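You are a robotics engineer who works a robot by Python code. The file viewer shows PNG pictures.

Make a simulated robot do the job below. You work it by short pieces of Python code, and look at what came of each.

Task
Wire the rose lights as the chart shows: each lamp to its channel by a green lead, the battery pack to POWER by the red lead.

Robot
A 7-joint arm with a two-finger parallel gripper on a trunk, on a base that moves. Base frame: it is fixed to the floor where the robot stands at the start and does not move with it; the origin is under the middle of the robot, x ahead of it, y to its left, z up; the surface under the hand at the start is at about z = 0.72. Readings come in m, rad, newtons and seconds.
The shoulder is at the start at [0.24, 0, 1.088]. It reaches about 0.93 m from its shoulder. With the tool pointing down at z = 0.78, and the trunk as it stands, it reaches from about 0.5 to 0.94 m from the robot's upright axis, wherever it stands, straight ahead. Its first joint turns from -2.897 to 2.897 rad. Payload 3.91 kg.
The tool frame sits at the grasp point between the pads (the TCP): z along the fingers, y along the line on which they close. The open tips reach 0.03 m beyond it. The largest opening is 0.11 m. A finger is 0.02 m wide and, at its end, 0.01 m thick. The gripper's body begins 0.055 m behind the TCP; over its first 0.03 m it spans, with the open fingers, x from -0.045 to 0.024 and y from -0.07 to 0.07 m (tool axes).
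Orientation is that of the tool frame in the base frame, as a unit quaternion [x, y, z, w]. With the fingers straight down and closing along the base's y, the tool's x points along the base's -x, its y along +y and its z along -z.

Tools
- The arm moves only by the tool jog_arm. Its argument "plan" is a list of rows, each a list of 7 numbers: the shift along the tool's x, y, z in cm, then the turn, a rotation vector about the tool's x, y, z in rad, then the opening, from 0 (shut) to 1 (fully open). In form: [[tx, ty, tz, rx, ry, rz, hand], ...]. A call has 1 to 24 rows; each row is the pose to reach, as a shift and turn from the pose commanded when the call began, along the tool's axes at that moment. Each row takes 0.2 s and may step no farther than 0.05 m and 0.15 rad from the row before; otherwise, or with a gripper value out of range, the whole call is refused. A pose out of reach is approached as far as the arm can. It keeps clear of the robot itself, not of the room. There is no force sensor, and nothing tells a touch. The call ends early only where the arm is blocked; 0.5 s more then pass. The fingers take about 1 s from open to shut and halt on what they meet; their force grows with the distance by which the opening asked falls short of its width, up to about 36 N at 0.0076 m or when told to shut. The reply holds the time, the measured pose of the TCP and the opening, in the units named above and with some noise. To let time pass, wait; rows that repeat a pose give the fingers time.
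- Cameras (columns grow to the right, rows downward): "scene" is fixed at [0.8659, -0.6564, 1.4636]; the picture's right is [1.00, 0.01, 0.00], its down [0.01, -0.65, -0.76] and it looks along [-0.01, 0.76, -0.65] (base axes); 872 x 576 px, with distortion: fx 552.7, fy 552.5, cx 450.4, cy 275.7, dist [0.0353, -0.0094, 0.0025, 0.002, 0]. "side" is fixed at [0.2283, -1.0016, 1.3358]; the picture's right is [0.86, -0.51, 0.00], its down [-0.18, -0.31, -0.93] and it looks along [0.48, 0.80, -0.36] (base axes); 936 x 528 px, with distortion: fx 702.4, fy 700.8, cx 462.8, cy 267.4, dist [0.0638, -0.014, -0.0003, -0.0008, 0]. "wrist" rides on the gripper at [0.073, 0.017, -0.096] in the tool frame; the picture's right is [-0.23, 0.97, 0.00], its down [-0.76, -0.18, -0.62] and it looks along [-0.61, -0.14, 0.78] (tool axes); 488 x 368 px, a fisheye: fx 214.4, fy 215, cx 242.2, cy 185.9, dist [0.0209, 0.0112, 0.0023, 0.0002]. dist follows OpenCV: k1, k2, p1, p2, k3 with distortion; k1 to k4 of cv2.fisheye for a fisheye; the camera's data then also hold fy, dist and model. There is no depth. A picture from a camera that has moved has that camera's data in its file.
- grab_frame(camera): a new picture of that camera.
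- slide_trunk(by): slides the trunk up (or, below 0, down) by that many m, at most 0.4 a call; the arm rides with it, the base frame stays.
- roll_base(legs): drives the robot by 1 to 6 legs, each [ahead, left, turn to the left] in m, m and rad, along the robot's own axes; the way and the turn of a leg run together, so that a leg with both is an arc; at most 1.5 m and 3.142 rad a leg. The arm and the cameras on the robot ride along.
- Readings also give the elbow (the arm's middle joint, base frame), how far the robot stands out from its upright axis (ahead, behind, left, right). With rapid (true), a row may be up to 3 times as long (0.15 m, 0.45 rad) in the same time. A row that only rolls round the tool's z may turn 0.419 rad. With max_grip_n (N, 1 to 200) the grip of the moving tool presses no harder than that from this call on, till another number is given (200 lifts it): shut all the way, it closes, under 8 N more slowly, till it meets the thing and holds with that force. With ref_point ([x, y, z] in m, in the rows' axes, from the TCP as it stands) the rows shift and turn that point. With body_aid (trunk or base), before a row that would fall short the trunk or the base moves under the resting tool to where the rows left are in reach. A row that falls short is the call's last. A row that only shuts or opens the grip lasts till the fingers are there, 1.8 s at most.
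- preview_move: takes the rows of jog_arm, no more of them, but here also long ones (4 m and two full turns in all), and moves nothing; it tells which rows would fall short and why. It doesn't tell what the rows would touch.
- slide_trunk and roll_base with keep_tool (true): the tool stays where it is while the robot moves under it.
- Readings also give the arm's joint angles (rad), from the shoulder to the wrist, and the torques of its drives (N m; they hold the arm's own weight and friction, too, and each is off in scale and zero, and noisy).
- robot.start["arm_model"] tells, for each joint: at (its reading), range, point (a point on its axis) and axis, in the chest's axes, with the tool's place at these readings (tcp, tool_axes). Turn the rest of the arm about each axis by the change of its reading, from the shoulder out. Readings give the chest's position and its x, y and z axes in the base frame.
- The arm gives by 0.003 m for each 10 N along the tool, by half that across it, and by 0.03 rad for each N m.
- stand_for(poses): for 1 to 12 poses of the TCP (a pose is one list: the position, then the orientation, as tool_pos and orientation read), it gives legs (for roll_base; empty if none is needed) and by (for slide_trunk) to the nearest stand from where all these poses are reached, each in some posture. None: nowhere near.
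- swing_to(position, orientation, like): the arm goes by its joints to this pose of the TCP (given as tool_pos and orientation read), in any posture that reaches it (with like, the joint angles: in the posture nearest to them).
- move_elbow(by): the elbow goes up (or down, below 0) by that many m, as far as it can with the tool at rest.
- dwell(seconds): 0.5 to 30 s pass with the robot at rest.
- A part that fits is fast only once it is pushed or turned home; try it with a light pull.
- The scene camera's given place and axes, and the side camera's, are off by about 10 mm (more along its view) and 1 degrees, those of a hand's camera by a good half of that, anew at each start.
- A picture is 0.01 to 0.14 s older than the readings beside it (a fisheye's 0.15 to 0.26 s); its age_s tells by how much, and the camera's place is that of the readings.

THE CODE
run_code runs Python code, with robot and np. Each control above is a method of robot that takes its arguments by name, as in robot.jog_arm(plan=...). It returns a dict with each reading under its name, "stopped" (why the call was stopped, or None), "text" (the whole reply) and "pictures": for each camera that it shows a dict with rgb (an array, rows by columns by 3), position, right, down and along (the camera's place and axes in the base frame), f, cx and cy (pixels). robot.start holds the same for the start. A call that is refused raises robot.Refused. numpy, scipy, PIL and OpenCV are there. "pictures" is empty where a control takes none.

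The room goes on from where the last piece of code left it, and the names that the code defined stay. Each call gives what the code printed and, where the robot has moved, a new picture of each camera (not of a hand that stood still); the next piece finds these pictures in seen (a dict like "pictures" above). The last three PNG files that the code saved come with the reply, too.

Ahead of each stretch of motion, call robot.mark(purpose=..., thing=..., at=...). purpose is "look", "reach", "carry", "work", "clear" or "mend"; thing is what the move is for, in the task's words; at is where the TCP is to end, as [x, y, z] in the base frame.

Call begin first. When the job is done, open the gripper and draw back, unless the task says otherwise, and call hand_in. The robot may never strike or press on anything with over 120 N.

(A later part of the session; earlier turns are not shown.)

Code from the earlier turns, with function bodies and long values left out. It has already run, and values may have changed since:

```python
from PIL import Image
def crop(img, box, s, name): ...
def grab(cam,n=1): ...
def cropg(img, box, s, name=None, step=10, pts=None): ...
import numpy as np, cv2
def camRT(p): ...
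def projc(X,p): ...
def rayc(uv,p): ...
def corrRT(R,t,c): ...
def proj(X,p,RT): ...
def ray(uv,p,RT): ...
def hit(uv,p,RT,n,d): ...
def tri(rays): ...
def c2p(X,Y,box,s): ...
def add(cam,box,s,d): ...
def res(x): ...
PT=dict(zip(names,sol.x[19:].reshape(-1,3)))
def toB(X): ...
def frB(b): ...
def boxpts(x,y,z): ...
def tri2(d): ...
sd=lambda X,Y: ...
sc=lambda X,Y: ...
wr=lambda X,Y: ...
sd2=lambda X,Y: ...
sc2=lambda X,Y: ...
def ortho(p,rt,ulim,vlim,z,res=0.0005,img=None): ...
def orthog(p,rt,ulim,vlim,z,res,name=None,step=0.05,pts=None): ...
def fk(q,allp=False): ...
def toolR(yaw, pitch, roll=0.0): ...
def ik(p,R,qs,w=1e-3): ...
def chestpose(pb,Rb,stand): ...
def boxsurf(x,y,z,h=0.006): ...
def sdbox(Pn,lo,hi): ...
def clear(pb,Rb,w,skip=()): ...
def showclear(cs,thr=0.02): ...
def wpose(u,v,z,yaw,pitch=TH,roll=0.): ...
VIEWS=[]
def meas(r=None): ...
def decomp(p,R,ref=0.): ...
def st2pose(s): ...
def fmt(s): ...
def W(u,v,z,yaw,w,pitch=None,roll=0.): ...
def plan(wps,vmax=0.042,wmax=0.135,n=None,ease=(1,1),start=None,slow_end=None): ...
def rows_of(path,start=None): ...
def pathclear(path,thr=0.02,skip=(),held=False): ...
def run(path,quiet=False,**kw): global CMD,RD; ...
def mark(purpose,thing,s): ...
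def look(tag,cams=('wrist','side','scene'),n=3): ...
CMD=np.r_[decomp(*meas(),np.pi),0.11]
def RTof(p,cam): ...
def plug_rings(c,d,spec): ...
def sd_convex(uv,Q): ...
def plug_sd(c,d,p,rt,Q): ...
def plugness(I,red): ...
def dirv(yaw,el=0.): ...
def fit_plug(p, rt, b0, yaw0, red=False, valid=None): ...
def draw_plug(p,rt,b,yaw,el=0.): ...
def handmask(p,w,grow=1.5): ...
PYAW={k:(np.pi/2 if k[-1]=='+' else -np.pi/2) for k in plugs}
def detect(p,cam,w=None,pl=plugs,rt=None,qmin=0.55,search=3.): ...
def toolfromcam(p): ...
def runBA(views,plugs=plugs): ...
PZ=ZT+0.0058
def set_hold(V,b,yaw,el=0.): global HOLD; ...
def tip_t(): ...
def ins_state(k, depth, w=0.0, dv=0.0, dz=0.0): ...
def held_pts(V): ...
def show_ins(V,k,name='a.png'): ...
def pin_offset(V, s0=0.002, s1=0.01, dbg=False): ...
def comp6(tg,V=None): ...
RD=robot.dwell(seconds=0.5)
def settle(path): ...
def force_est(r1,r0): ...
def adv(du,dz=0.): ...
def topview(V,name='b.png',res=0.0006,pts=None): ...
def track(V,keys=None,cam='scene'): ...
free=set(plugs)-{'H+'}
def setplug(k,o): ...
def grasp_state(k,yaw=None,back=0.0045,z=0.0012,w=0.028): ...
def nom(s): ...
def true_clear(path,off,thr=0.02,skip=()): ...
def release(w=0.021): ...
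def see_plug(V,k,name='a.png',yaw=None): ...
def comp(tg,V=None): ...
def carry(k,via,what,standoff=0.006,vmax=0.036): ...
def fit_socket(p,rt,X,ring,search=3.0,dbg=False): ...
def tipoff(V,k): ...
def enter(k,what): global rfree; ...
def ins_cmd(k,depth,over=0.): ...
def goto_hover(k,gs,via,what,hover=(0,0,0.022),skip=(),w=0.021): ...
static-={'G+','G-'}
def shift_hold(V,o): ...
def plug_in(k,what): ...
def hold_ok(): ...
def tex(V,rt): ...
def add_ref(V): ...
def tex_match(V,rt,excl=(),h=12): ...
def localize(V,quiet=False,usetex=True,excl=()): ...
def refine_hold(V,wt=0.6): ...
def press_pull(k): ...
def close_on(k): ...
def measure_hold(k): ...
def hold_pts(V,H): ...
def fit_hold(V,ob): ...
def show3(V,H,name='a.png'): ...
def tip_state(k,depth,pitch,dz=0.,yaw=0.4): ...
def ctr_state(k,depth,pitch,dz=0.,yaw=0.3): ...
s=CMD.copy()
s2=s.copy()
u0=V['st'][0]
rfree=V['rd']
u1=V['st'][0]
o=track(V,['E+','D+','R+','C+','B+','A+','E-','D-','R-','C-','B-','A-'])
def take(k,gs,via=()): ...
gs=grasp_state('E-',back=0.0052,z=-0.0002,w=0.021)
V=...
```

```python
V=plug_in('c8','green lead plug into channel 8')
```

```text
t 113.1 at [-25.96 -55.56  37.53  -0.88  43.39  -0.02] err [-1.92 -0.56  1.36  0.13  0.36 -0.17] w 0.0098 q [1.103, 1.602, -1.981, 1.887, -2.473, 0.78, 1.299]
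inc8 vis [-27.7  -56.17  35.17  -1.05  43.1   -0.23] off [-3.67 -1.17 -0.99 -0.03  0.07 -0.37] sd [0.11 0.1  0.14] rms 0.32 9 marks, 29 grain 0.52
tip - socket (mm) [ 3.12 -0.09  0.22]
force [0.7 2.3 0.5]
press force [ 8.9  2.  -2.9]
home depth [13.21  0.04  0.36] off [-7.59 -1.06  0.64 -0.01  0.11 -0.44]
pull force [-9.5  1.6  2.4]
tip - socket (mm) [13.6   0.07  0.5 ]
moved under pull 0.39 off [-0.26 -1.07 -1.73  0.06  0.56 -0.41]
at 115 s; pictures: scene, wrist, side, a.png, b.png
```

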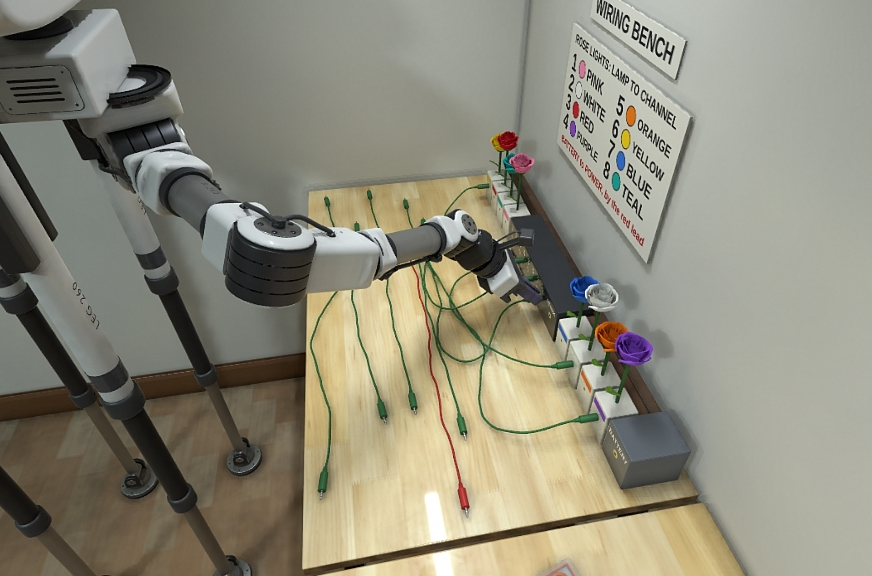

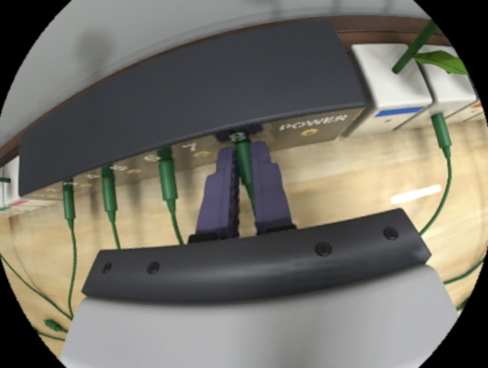

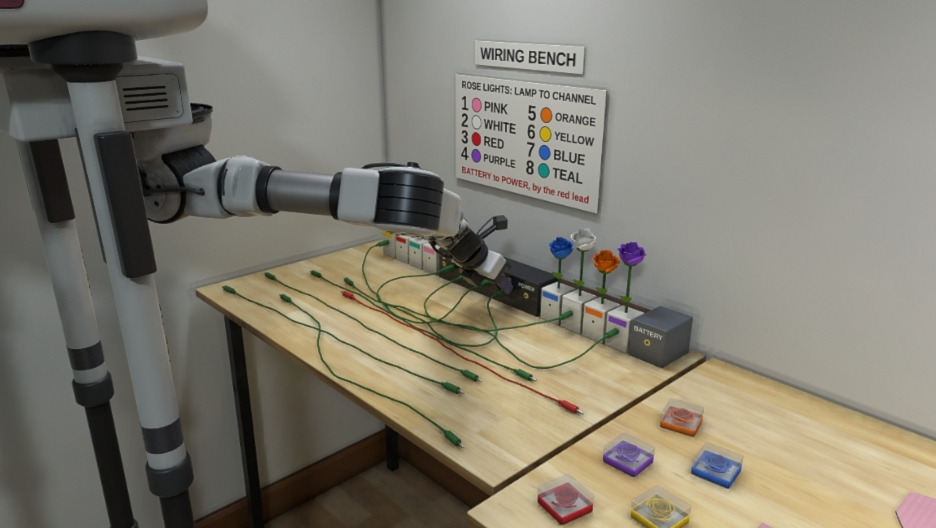

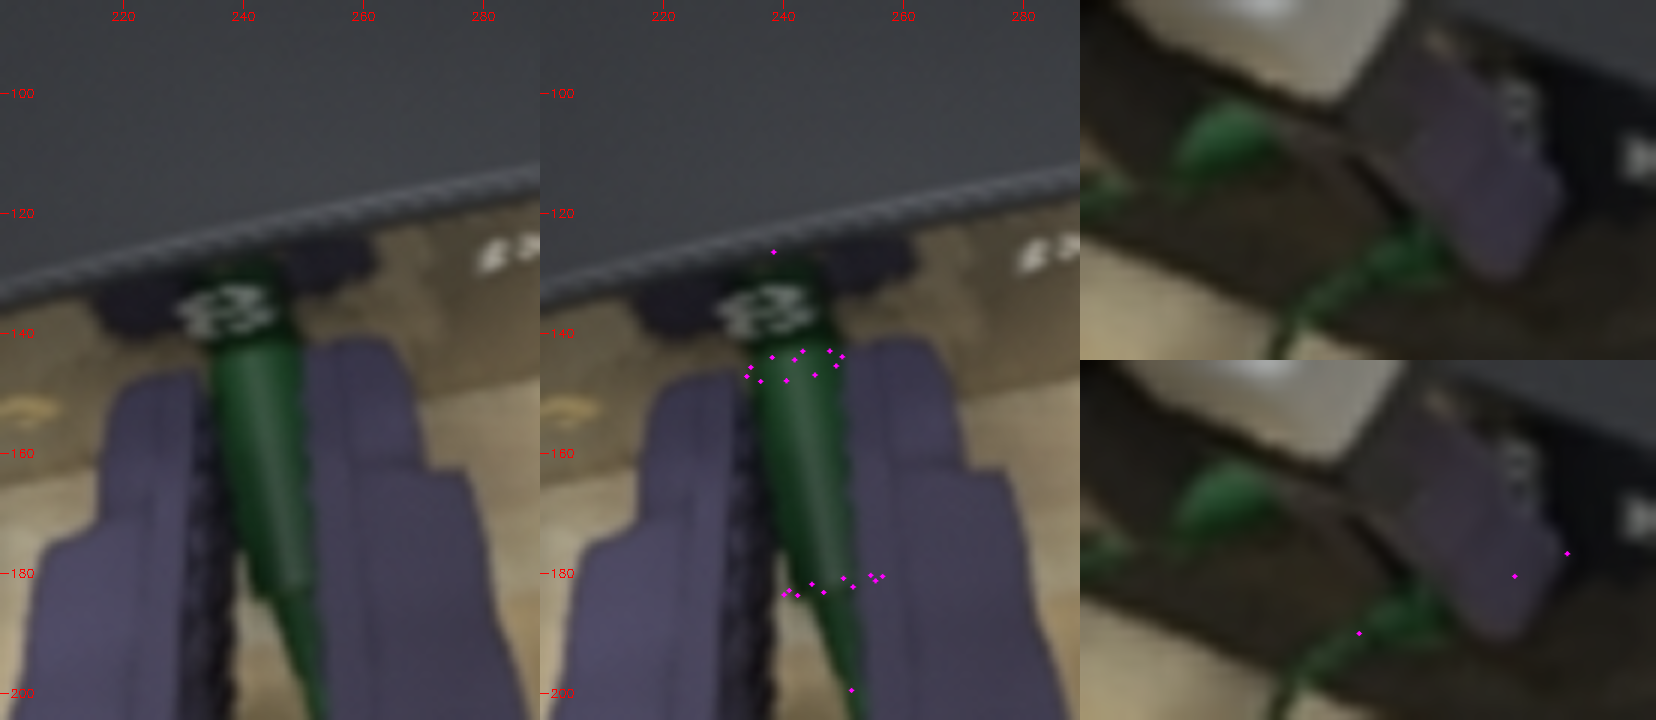

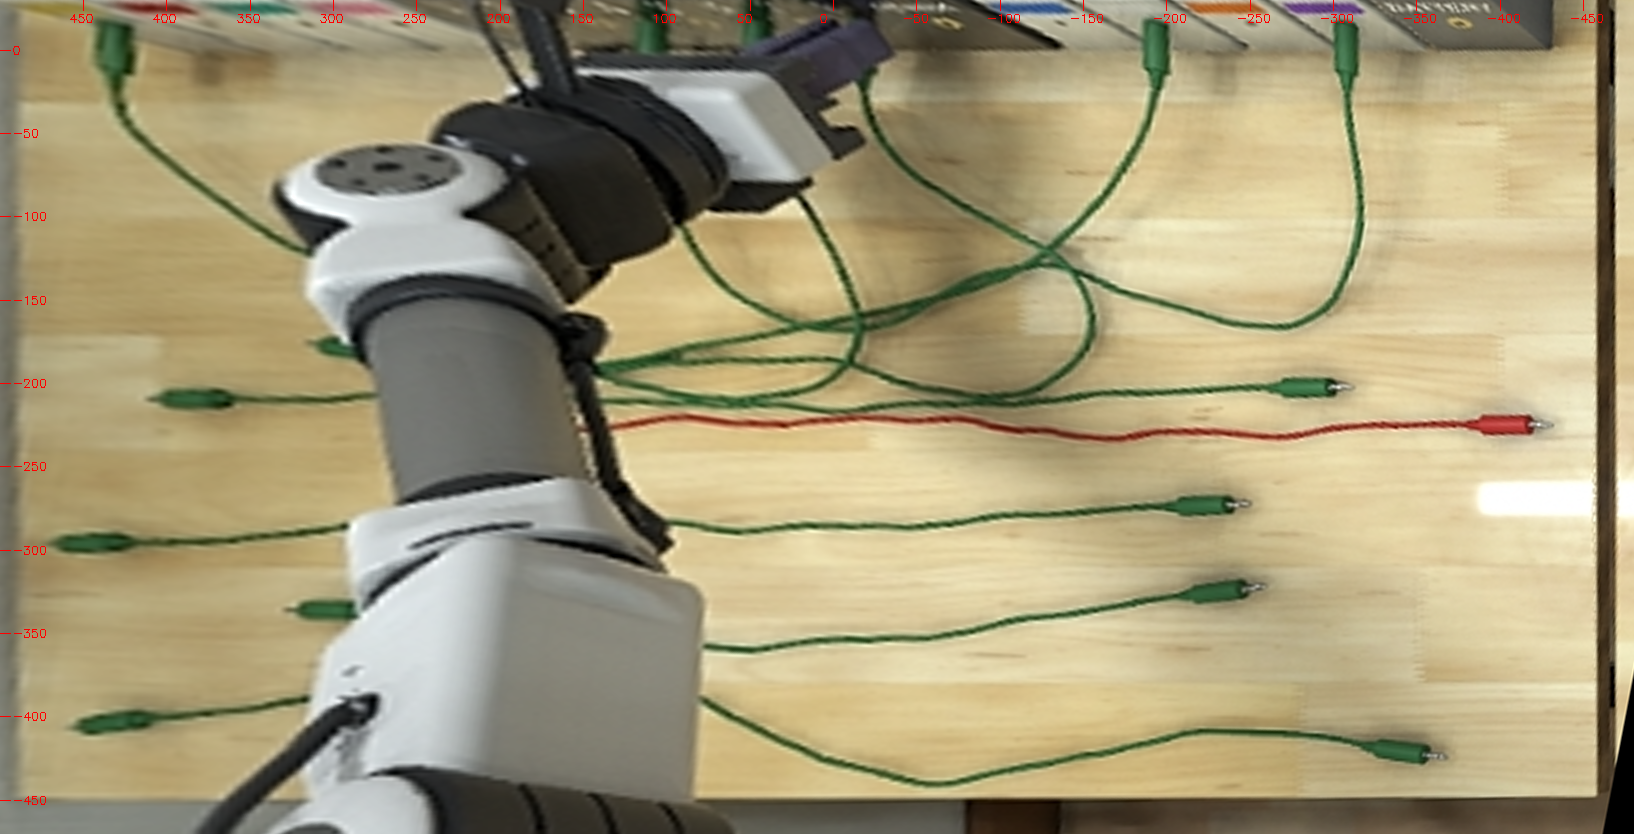

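```python
import inspect
V=VIEWS[-1]
print(V.keys())
V['side']=V.get('side') or grab('side')
for cam in ('scene','side'):
    o=track(V,['E+','D+','R+','A+'],cam)
    for k in o: print(cam,k,np.round(o[k][0]*1e3,1),np.degrees(o[k][1]).round(1),round(o[k][2],3))
print({k:(np.round(toB(PT[k])[:2]*1e3,1),np.degrees(PYAW[k]).round(1)) for k in sorted(free)})
cropg(V['side']['rgb'],(300,220,580,370),6,'a.png',step=20)
```

```text
dict_keys(['wrist', 'side', 'scene', 'tag', 'rd', 'cmd', 'rt', 'R', 't', 'det2', 'sd', 'st', 'off'])
E+ moved [-1.1  7.6] yaw 85.6 rms 0.211
R+ moved [0.1 0.6] yaw 88.6 rms 0.127
A+ moved [0.1 2.6] yaw 90.6 rms 0.152
scene E+ [-179.7  288.2    6.1] 85.6 0.211
scene D+ [-209.4  377.5    6.1] 90.5 0.078
scene R+ [-226.6  218.8    6.1] 88.6 0.127
scene A+ [-335.7  298.     6.1] 90.6 0.152
E+ moved [-2.1  2.8] yaw 77.4 rms 0.075
side E+ [-180.7  283.4    6.1] 77.4 0.075
side D+ [-209.2  377.6    6.1] 89.4 0.074
side R+ [-227.   217.7    6.1] 87.5 0.093
side A+ [-335.6  295.7    6.1] 87.2 0.072
{'A+': (array([-335.8,  295.4]), np.float64(90.0)), 'A-': (array([-420.2, -342.4]), np.float64(-100.0)), 'B+': (array([-402.7,  425.6]), np.float64(98.0)), 'B-': (array([-324.8, -233.2]), np.float64(-82.0)), 'C+': (array([-295.6,  438.7]), np.float64(90.0)), 'C-': (array([-273.3, -224.5]), np.float64(-90.0)), 'D+': (array([-208.5,  377.7]), np.float64(90.0)), 'D-': (array([-202.1, -286.2]), np.float64(-90.0)), 'E+': (array([-178.6,  280.5]), np.float64(82.8)), 'R+': (array([-226.7,  218.1]), np.float64(90.0)), 'R-': (array([-225.1, -404.8]), np.float64(-90.0))}
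at 115 s; pictures: a.png
```

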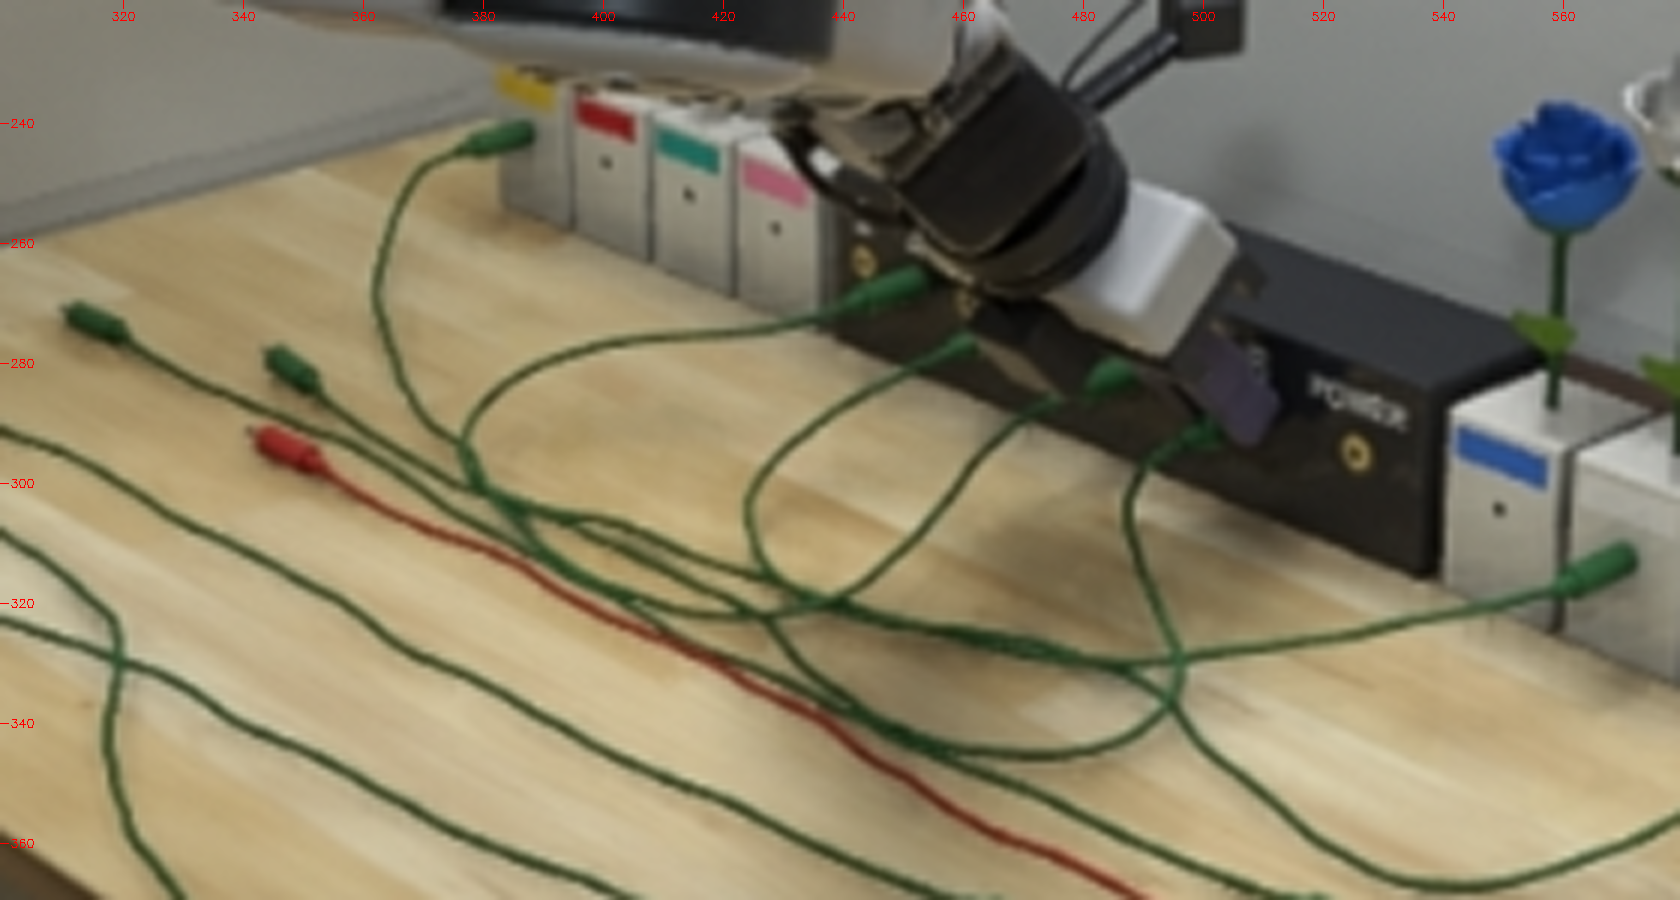

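```python
PT['E+']=frB(np.array([-0.1800,0.2830,PZ])); PYAW['E+']=np.radians(80)
gs=grasp_state('E+',back=0.0052,w=0.021)
V=goto_hover('E+',gs,[W(-0.10,0.04,0.10,18,0.021),W(-0.172,0.235,0.065,68,0.021)],'green lead, free plug',skip=('c8',))
```

```text
16 {'fing-row': 4.2}
t 119.6 at [-179.37  278.74   22.99   79.99   43.23    0.02] err [-0.77  0.56 -0.91 -0.01  0.23  0.02] w 0.0209 q [0.422, 1.986, -2.426, 1.963, -2.136, -0.129, 0.646]
  drop D+ [ 0.8 -0.5]
hoverE+ vis [-180.23  278.41   21.49   79.97   43.34   -0.05] off [-1.62  0.23 -2.41 -0.03  0.34 -0.05] sd [0.17 0.13 0.13] rms 0.22 6 marks, 93 grain 0.25
E+ [-180.67  283.89    6.1 ] yaw 80.1 rms 0.074 grow -0.15 shift [-0.7  0.9  0. ]
at 120 s; pictures: scene, wrist, side, a.png, b.png
```

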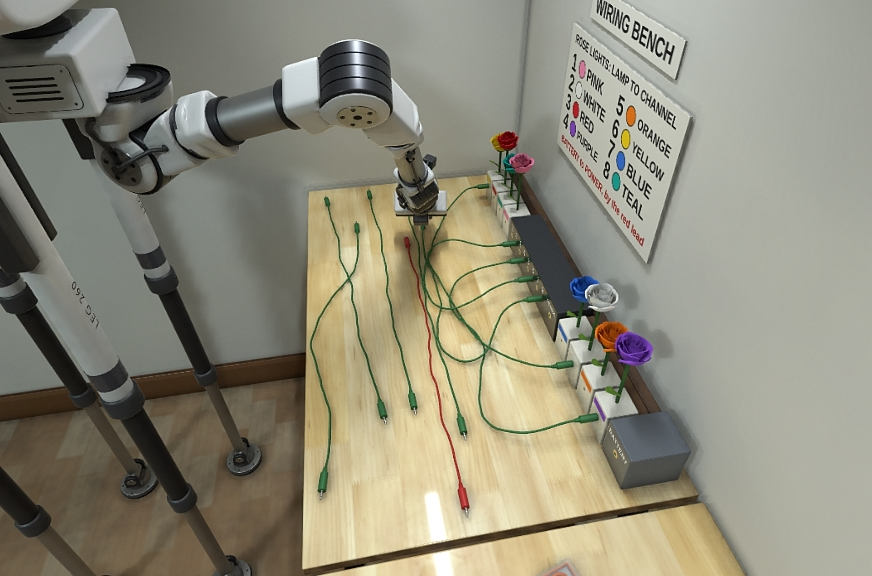

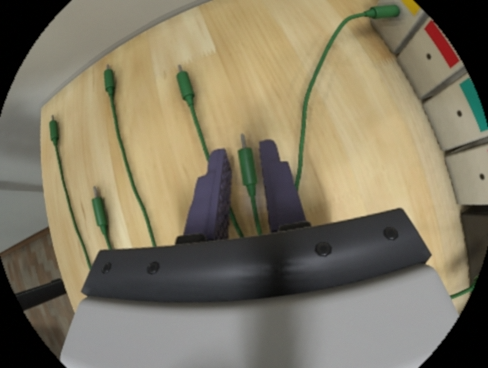

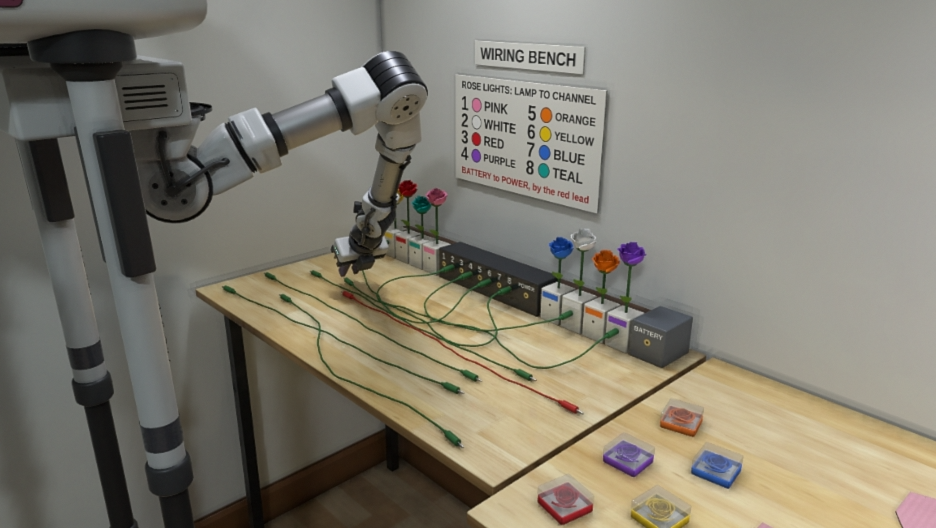

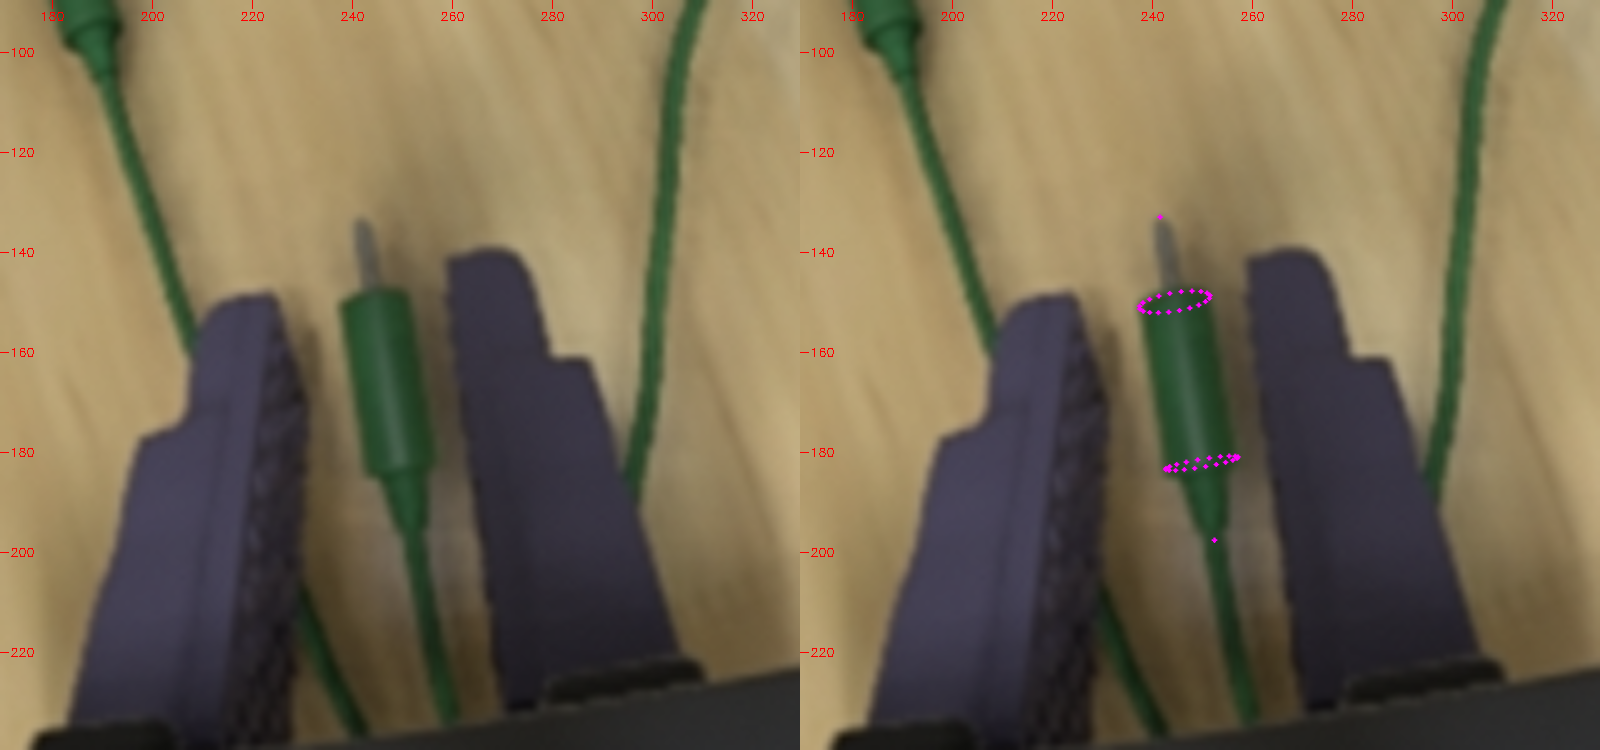

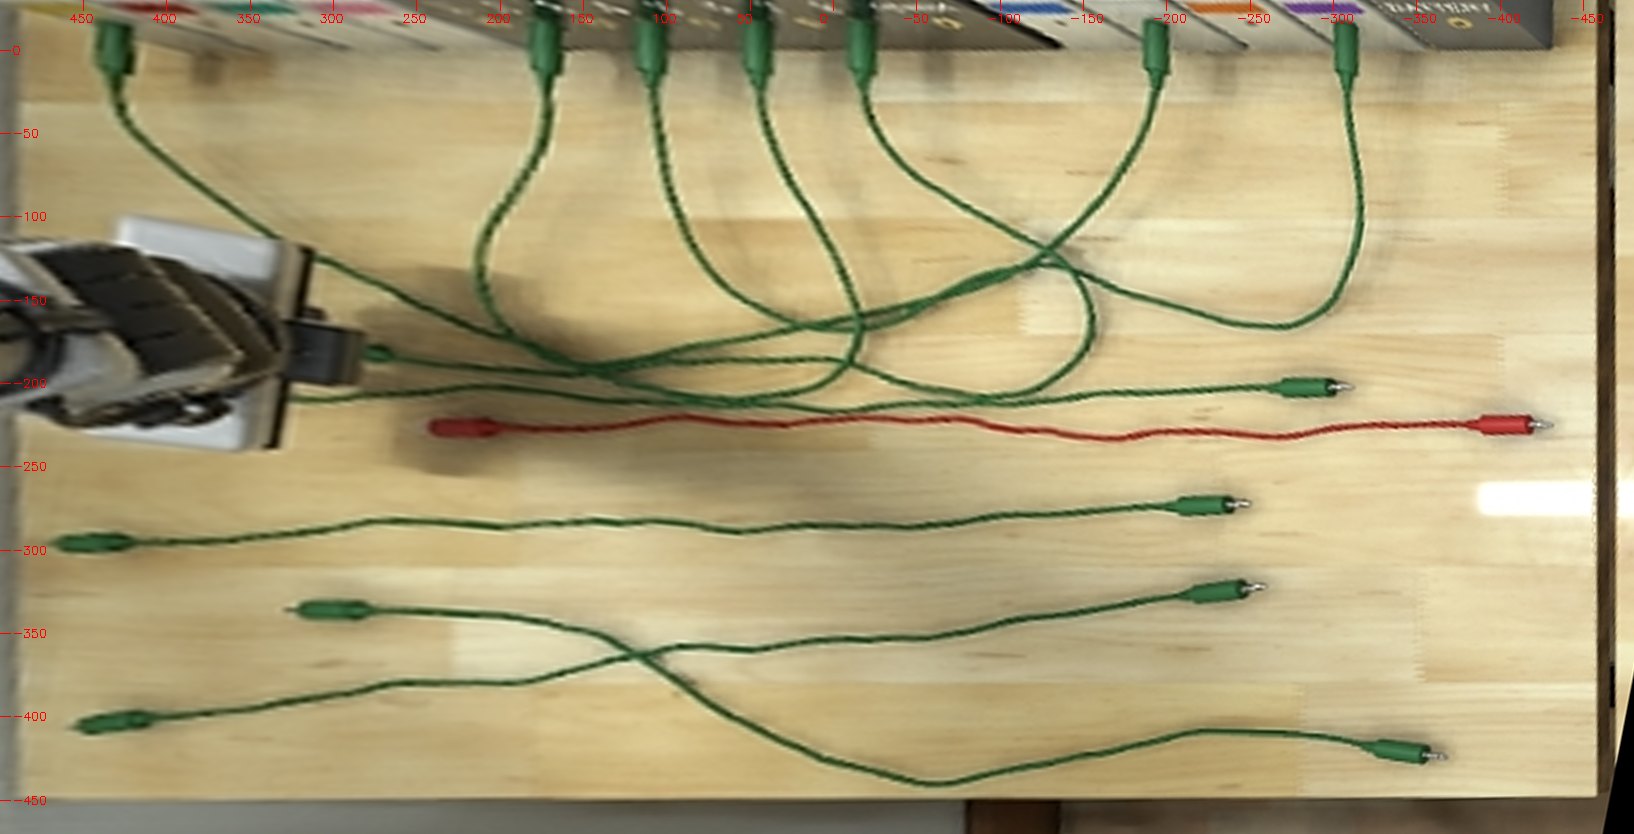

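```python
add_ref(V); gs=grasp_state('E+',back=0.0052,z=0.0003,w=0.021); V=take('E+',gs); hold_ok()
```

```text
t 121.6 at [-180.58  277.08    1.91   80.32   43.3    -0.03] err [-0.64 -1.45 -1.1   0.22  0.3  -0.03] w 0.0103 q [0.426, 1.923, -2.431, 1.936, -2.145, -0.113, 0.607]
  drop D+ [ 1.1 -0.5]
heldE+ vis [-181.69  278.01    0.52   80.37   43.28   -0.02] off [-1.75 -0.53 -2.49  0.27  0.28 -0.02] sd [0.15 0.34 0.14] rms 0.3 3 marks, 112 grain 0.13
E+ [-181.02  283.79    6.1 ] yaw 82.87 rms 0.084 grow 0.16 shift [0.  1.8 0. ]
hold: centre from wedge [5.84 0.3  5.55] yaw 2.51 el -0.28
pin offset -0.25 0.106 pin mid lateral 0.98 yaw 0.62
at 122 s; pictures: scene, wrist, side, c.png
```

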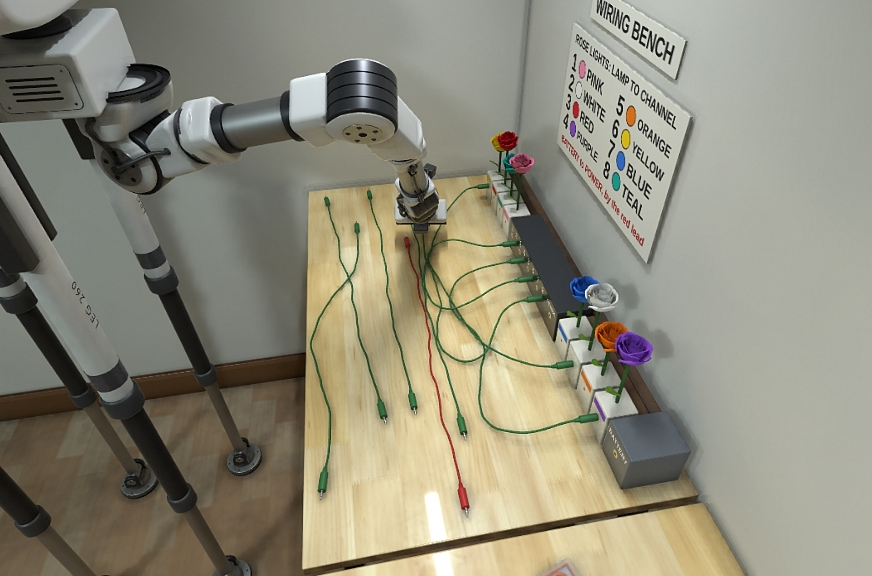

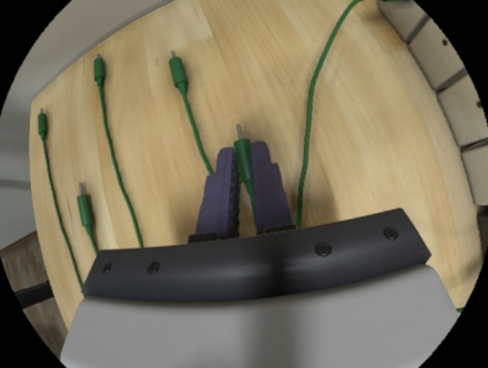

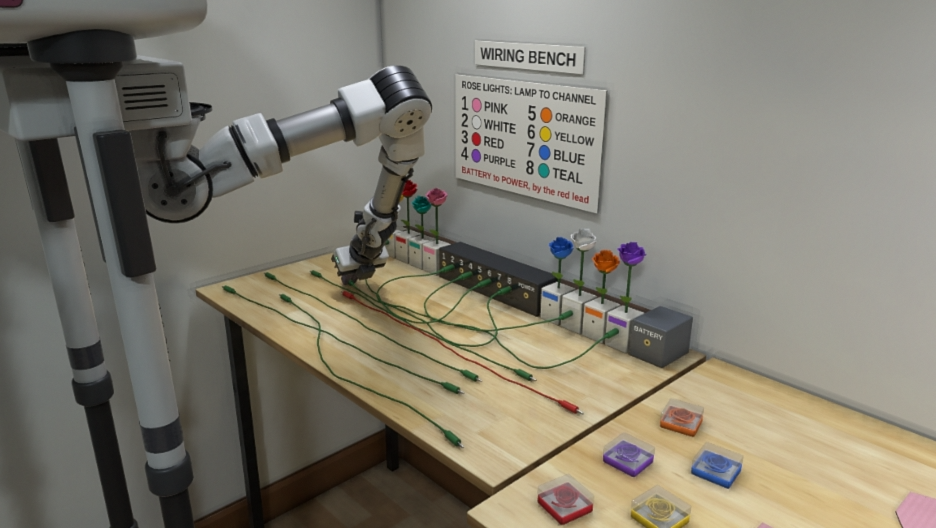

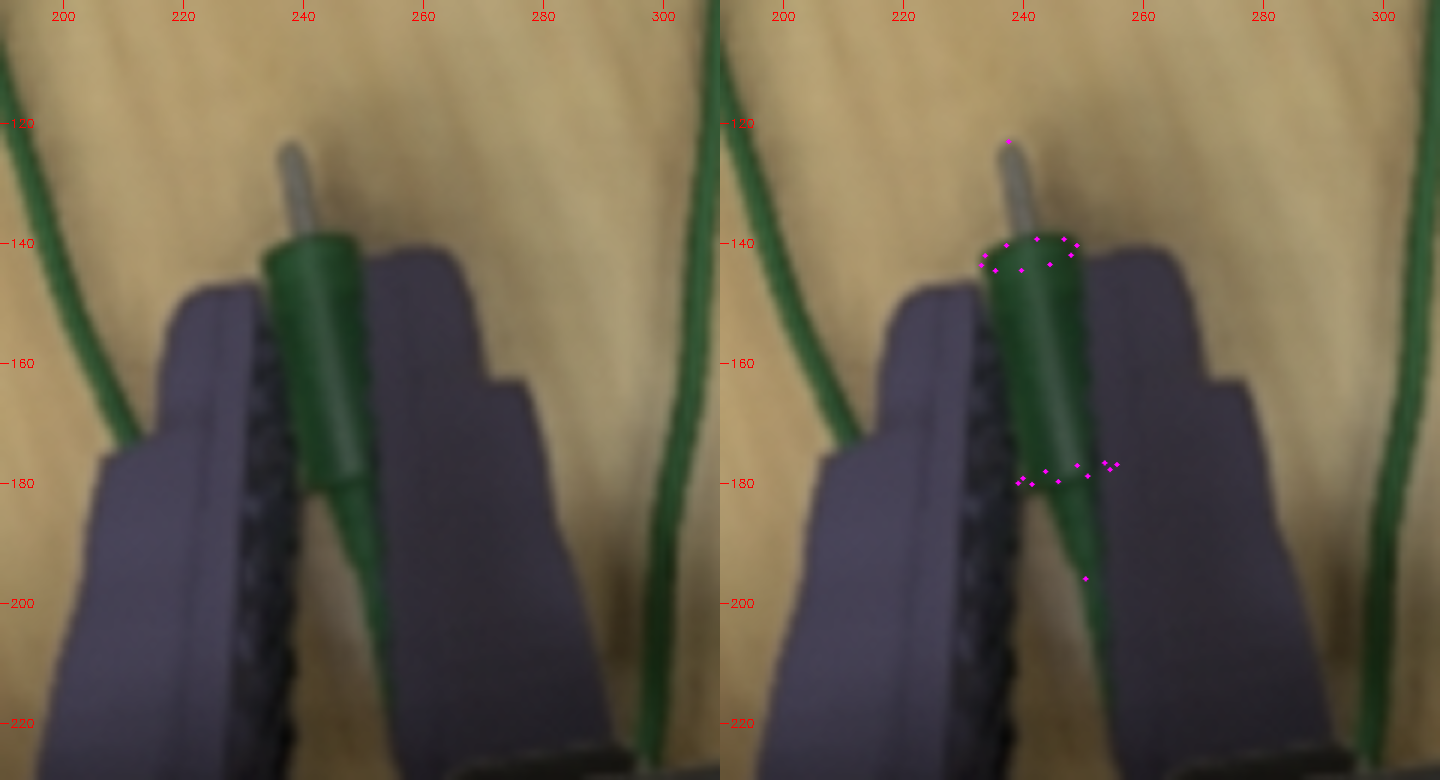

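```python
V=carry('teal',[W(-0.170,0.285,0.022,70,0),W(-0.118,0.276,0.040,34,0),W(-0.058,0.2625,0.038,2,0)],'green lead plug to the teal lamp',vmax=0.034)
```

```text
15 {'fing-table': 2.6}
t 124.7 at [-37.97 261.6   33.81  -0.33  43.3    0.14] err [-0.52  0.04 -0.81  0.29  0.01  0.14] w 0.0103 q [0.449, 1.339, -1.772, 1.768, -2.606, 1.33, 1.531]
preteal vis [-41.07 261.41  32.65  -0.42  43.3    0.11] off [-3.62 -0.14 -1.97  0.19  0.02  0.11] sd [0.12 0.15 0.23] rms 0.13 5 marks, 6 grain 0.56
tip - socket (mm) [-7.32  0.26 -1.55]
pin [-0.0001  0.057 ]
at 125 s; pictures: scene, wrist, side, a.png, b.png
```

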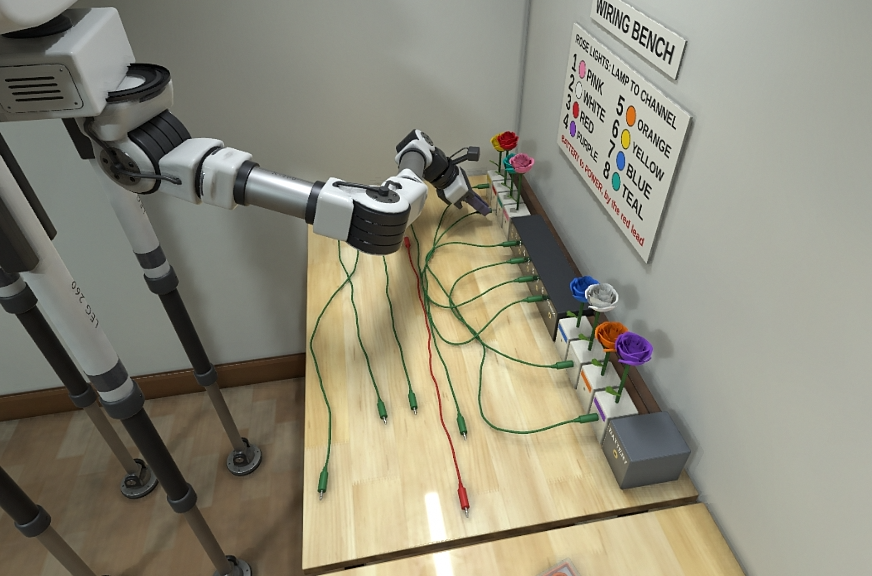

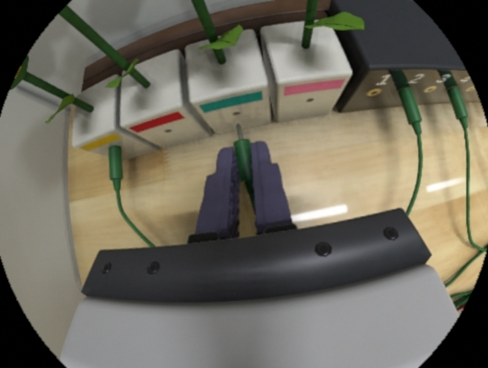

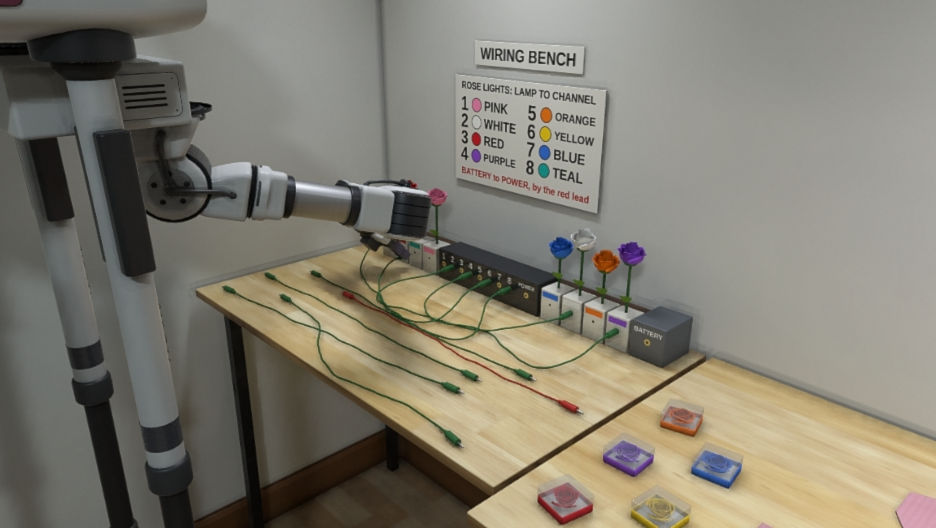

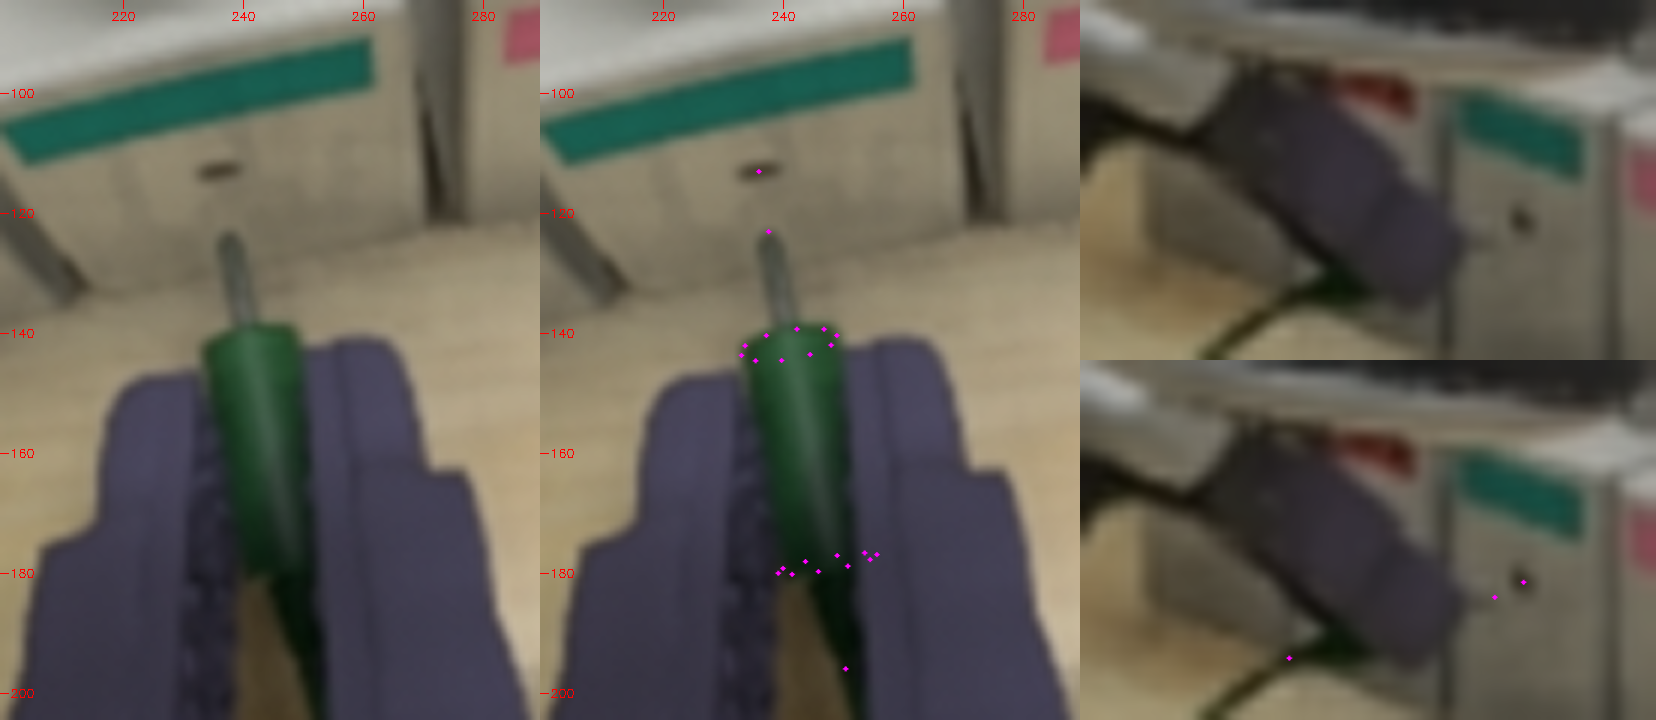

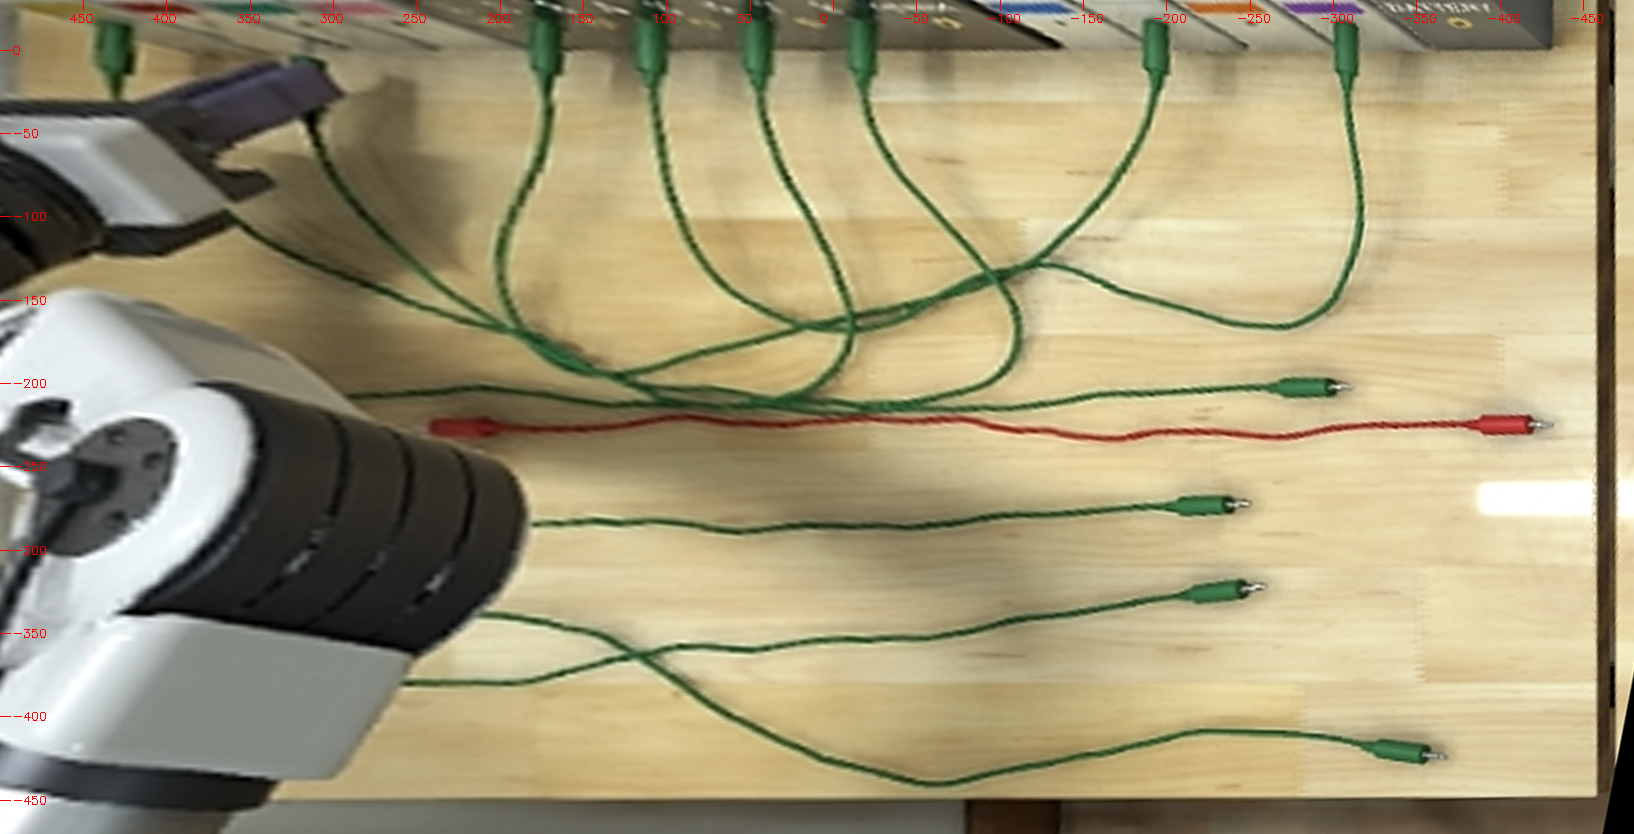

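```python
V=plug_in('teal','green lead plug into the teal lamp')
```

```text
t 126.4 at [-26.47 260.83  36.31  -0.85  42.89   0.13] err [-1.83 -0.56  0.12 -0.04 -0.37  0.24] w 0.0103 q [0.438, 1.344, -1.758, 1.728, -2.583, 1.316, 1.51]
inteal vis [-28.84 261.14  34.69  -0.79  42.84   0.3 ] off [-4.21 -0.26 -1.5   0.02 -0.42  0.41] sd [0.12 0.15 0.22] rms 0.1 4 marks, 6 grain 0.21
tip - socket (mm) [ 4.96 -0.25  0.22]
force [ 4.9 -0.3  1.5]
press force [12.   2.2 -1.1]
home depth [14.26 -0.14  0.05] off [-7.78 -0.13 -0.13 -0.03 -0.44  0.28]
pull force [-4.9 -2.5  5.2]
tip - socket (mm) [14.29  0.11  0.16]
moved under pull 0.03 off [-0.82  0.07 -2.54  0.06 -0.03  0.35]
at 129 s; pictures: scene, wrist, side, a.png, b.png
```

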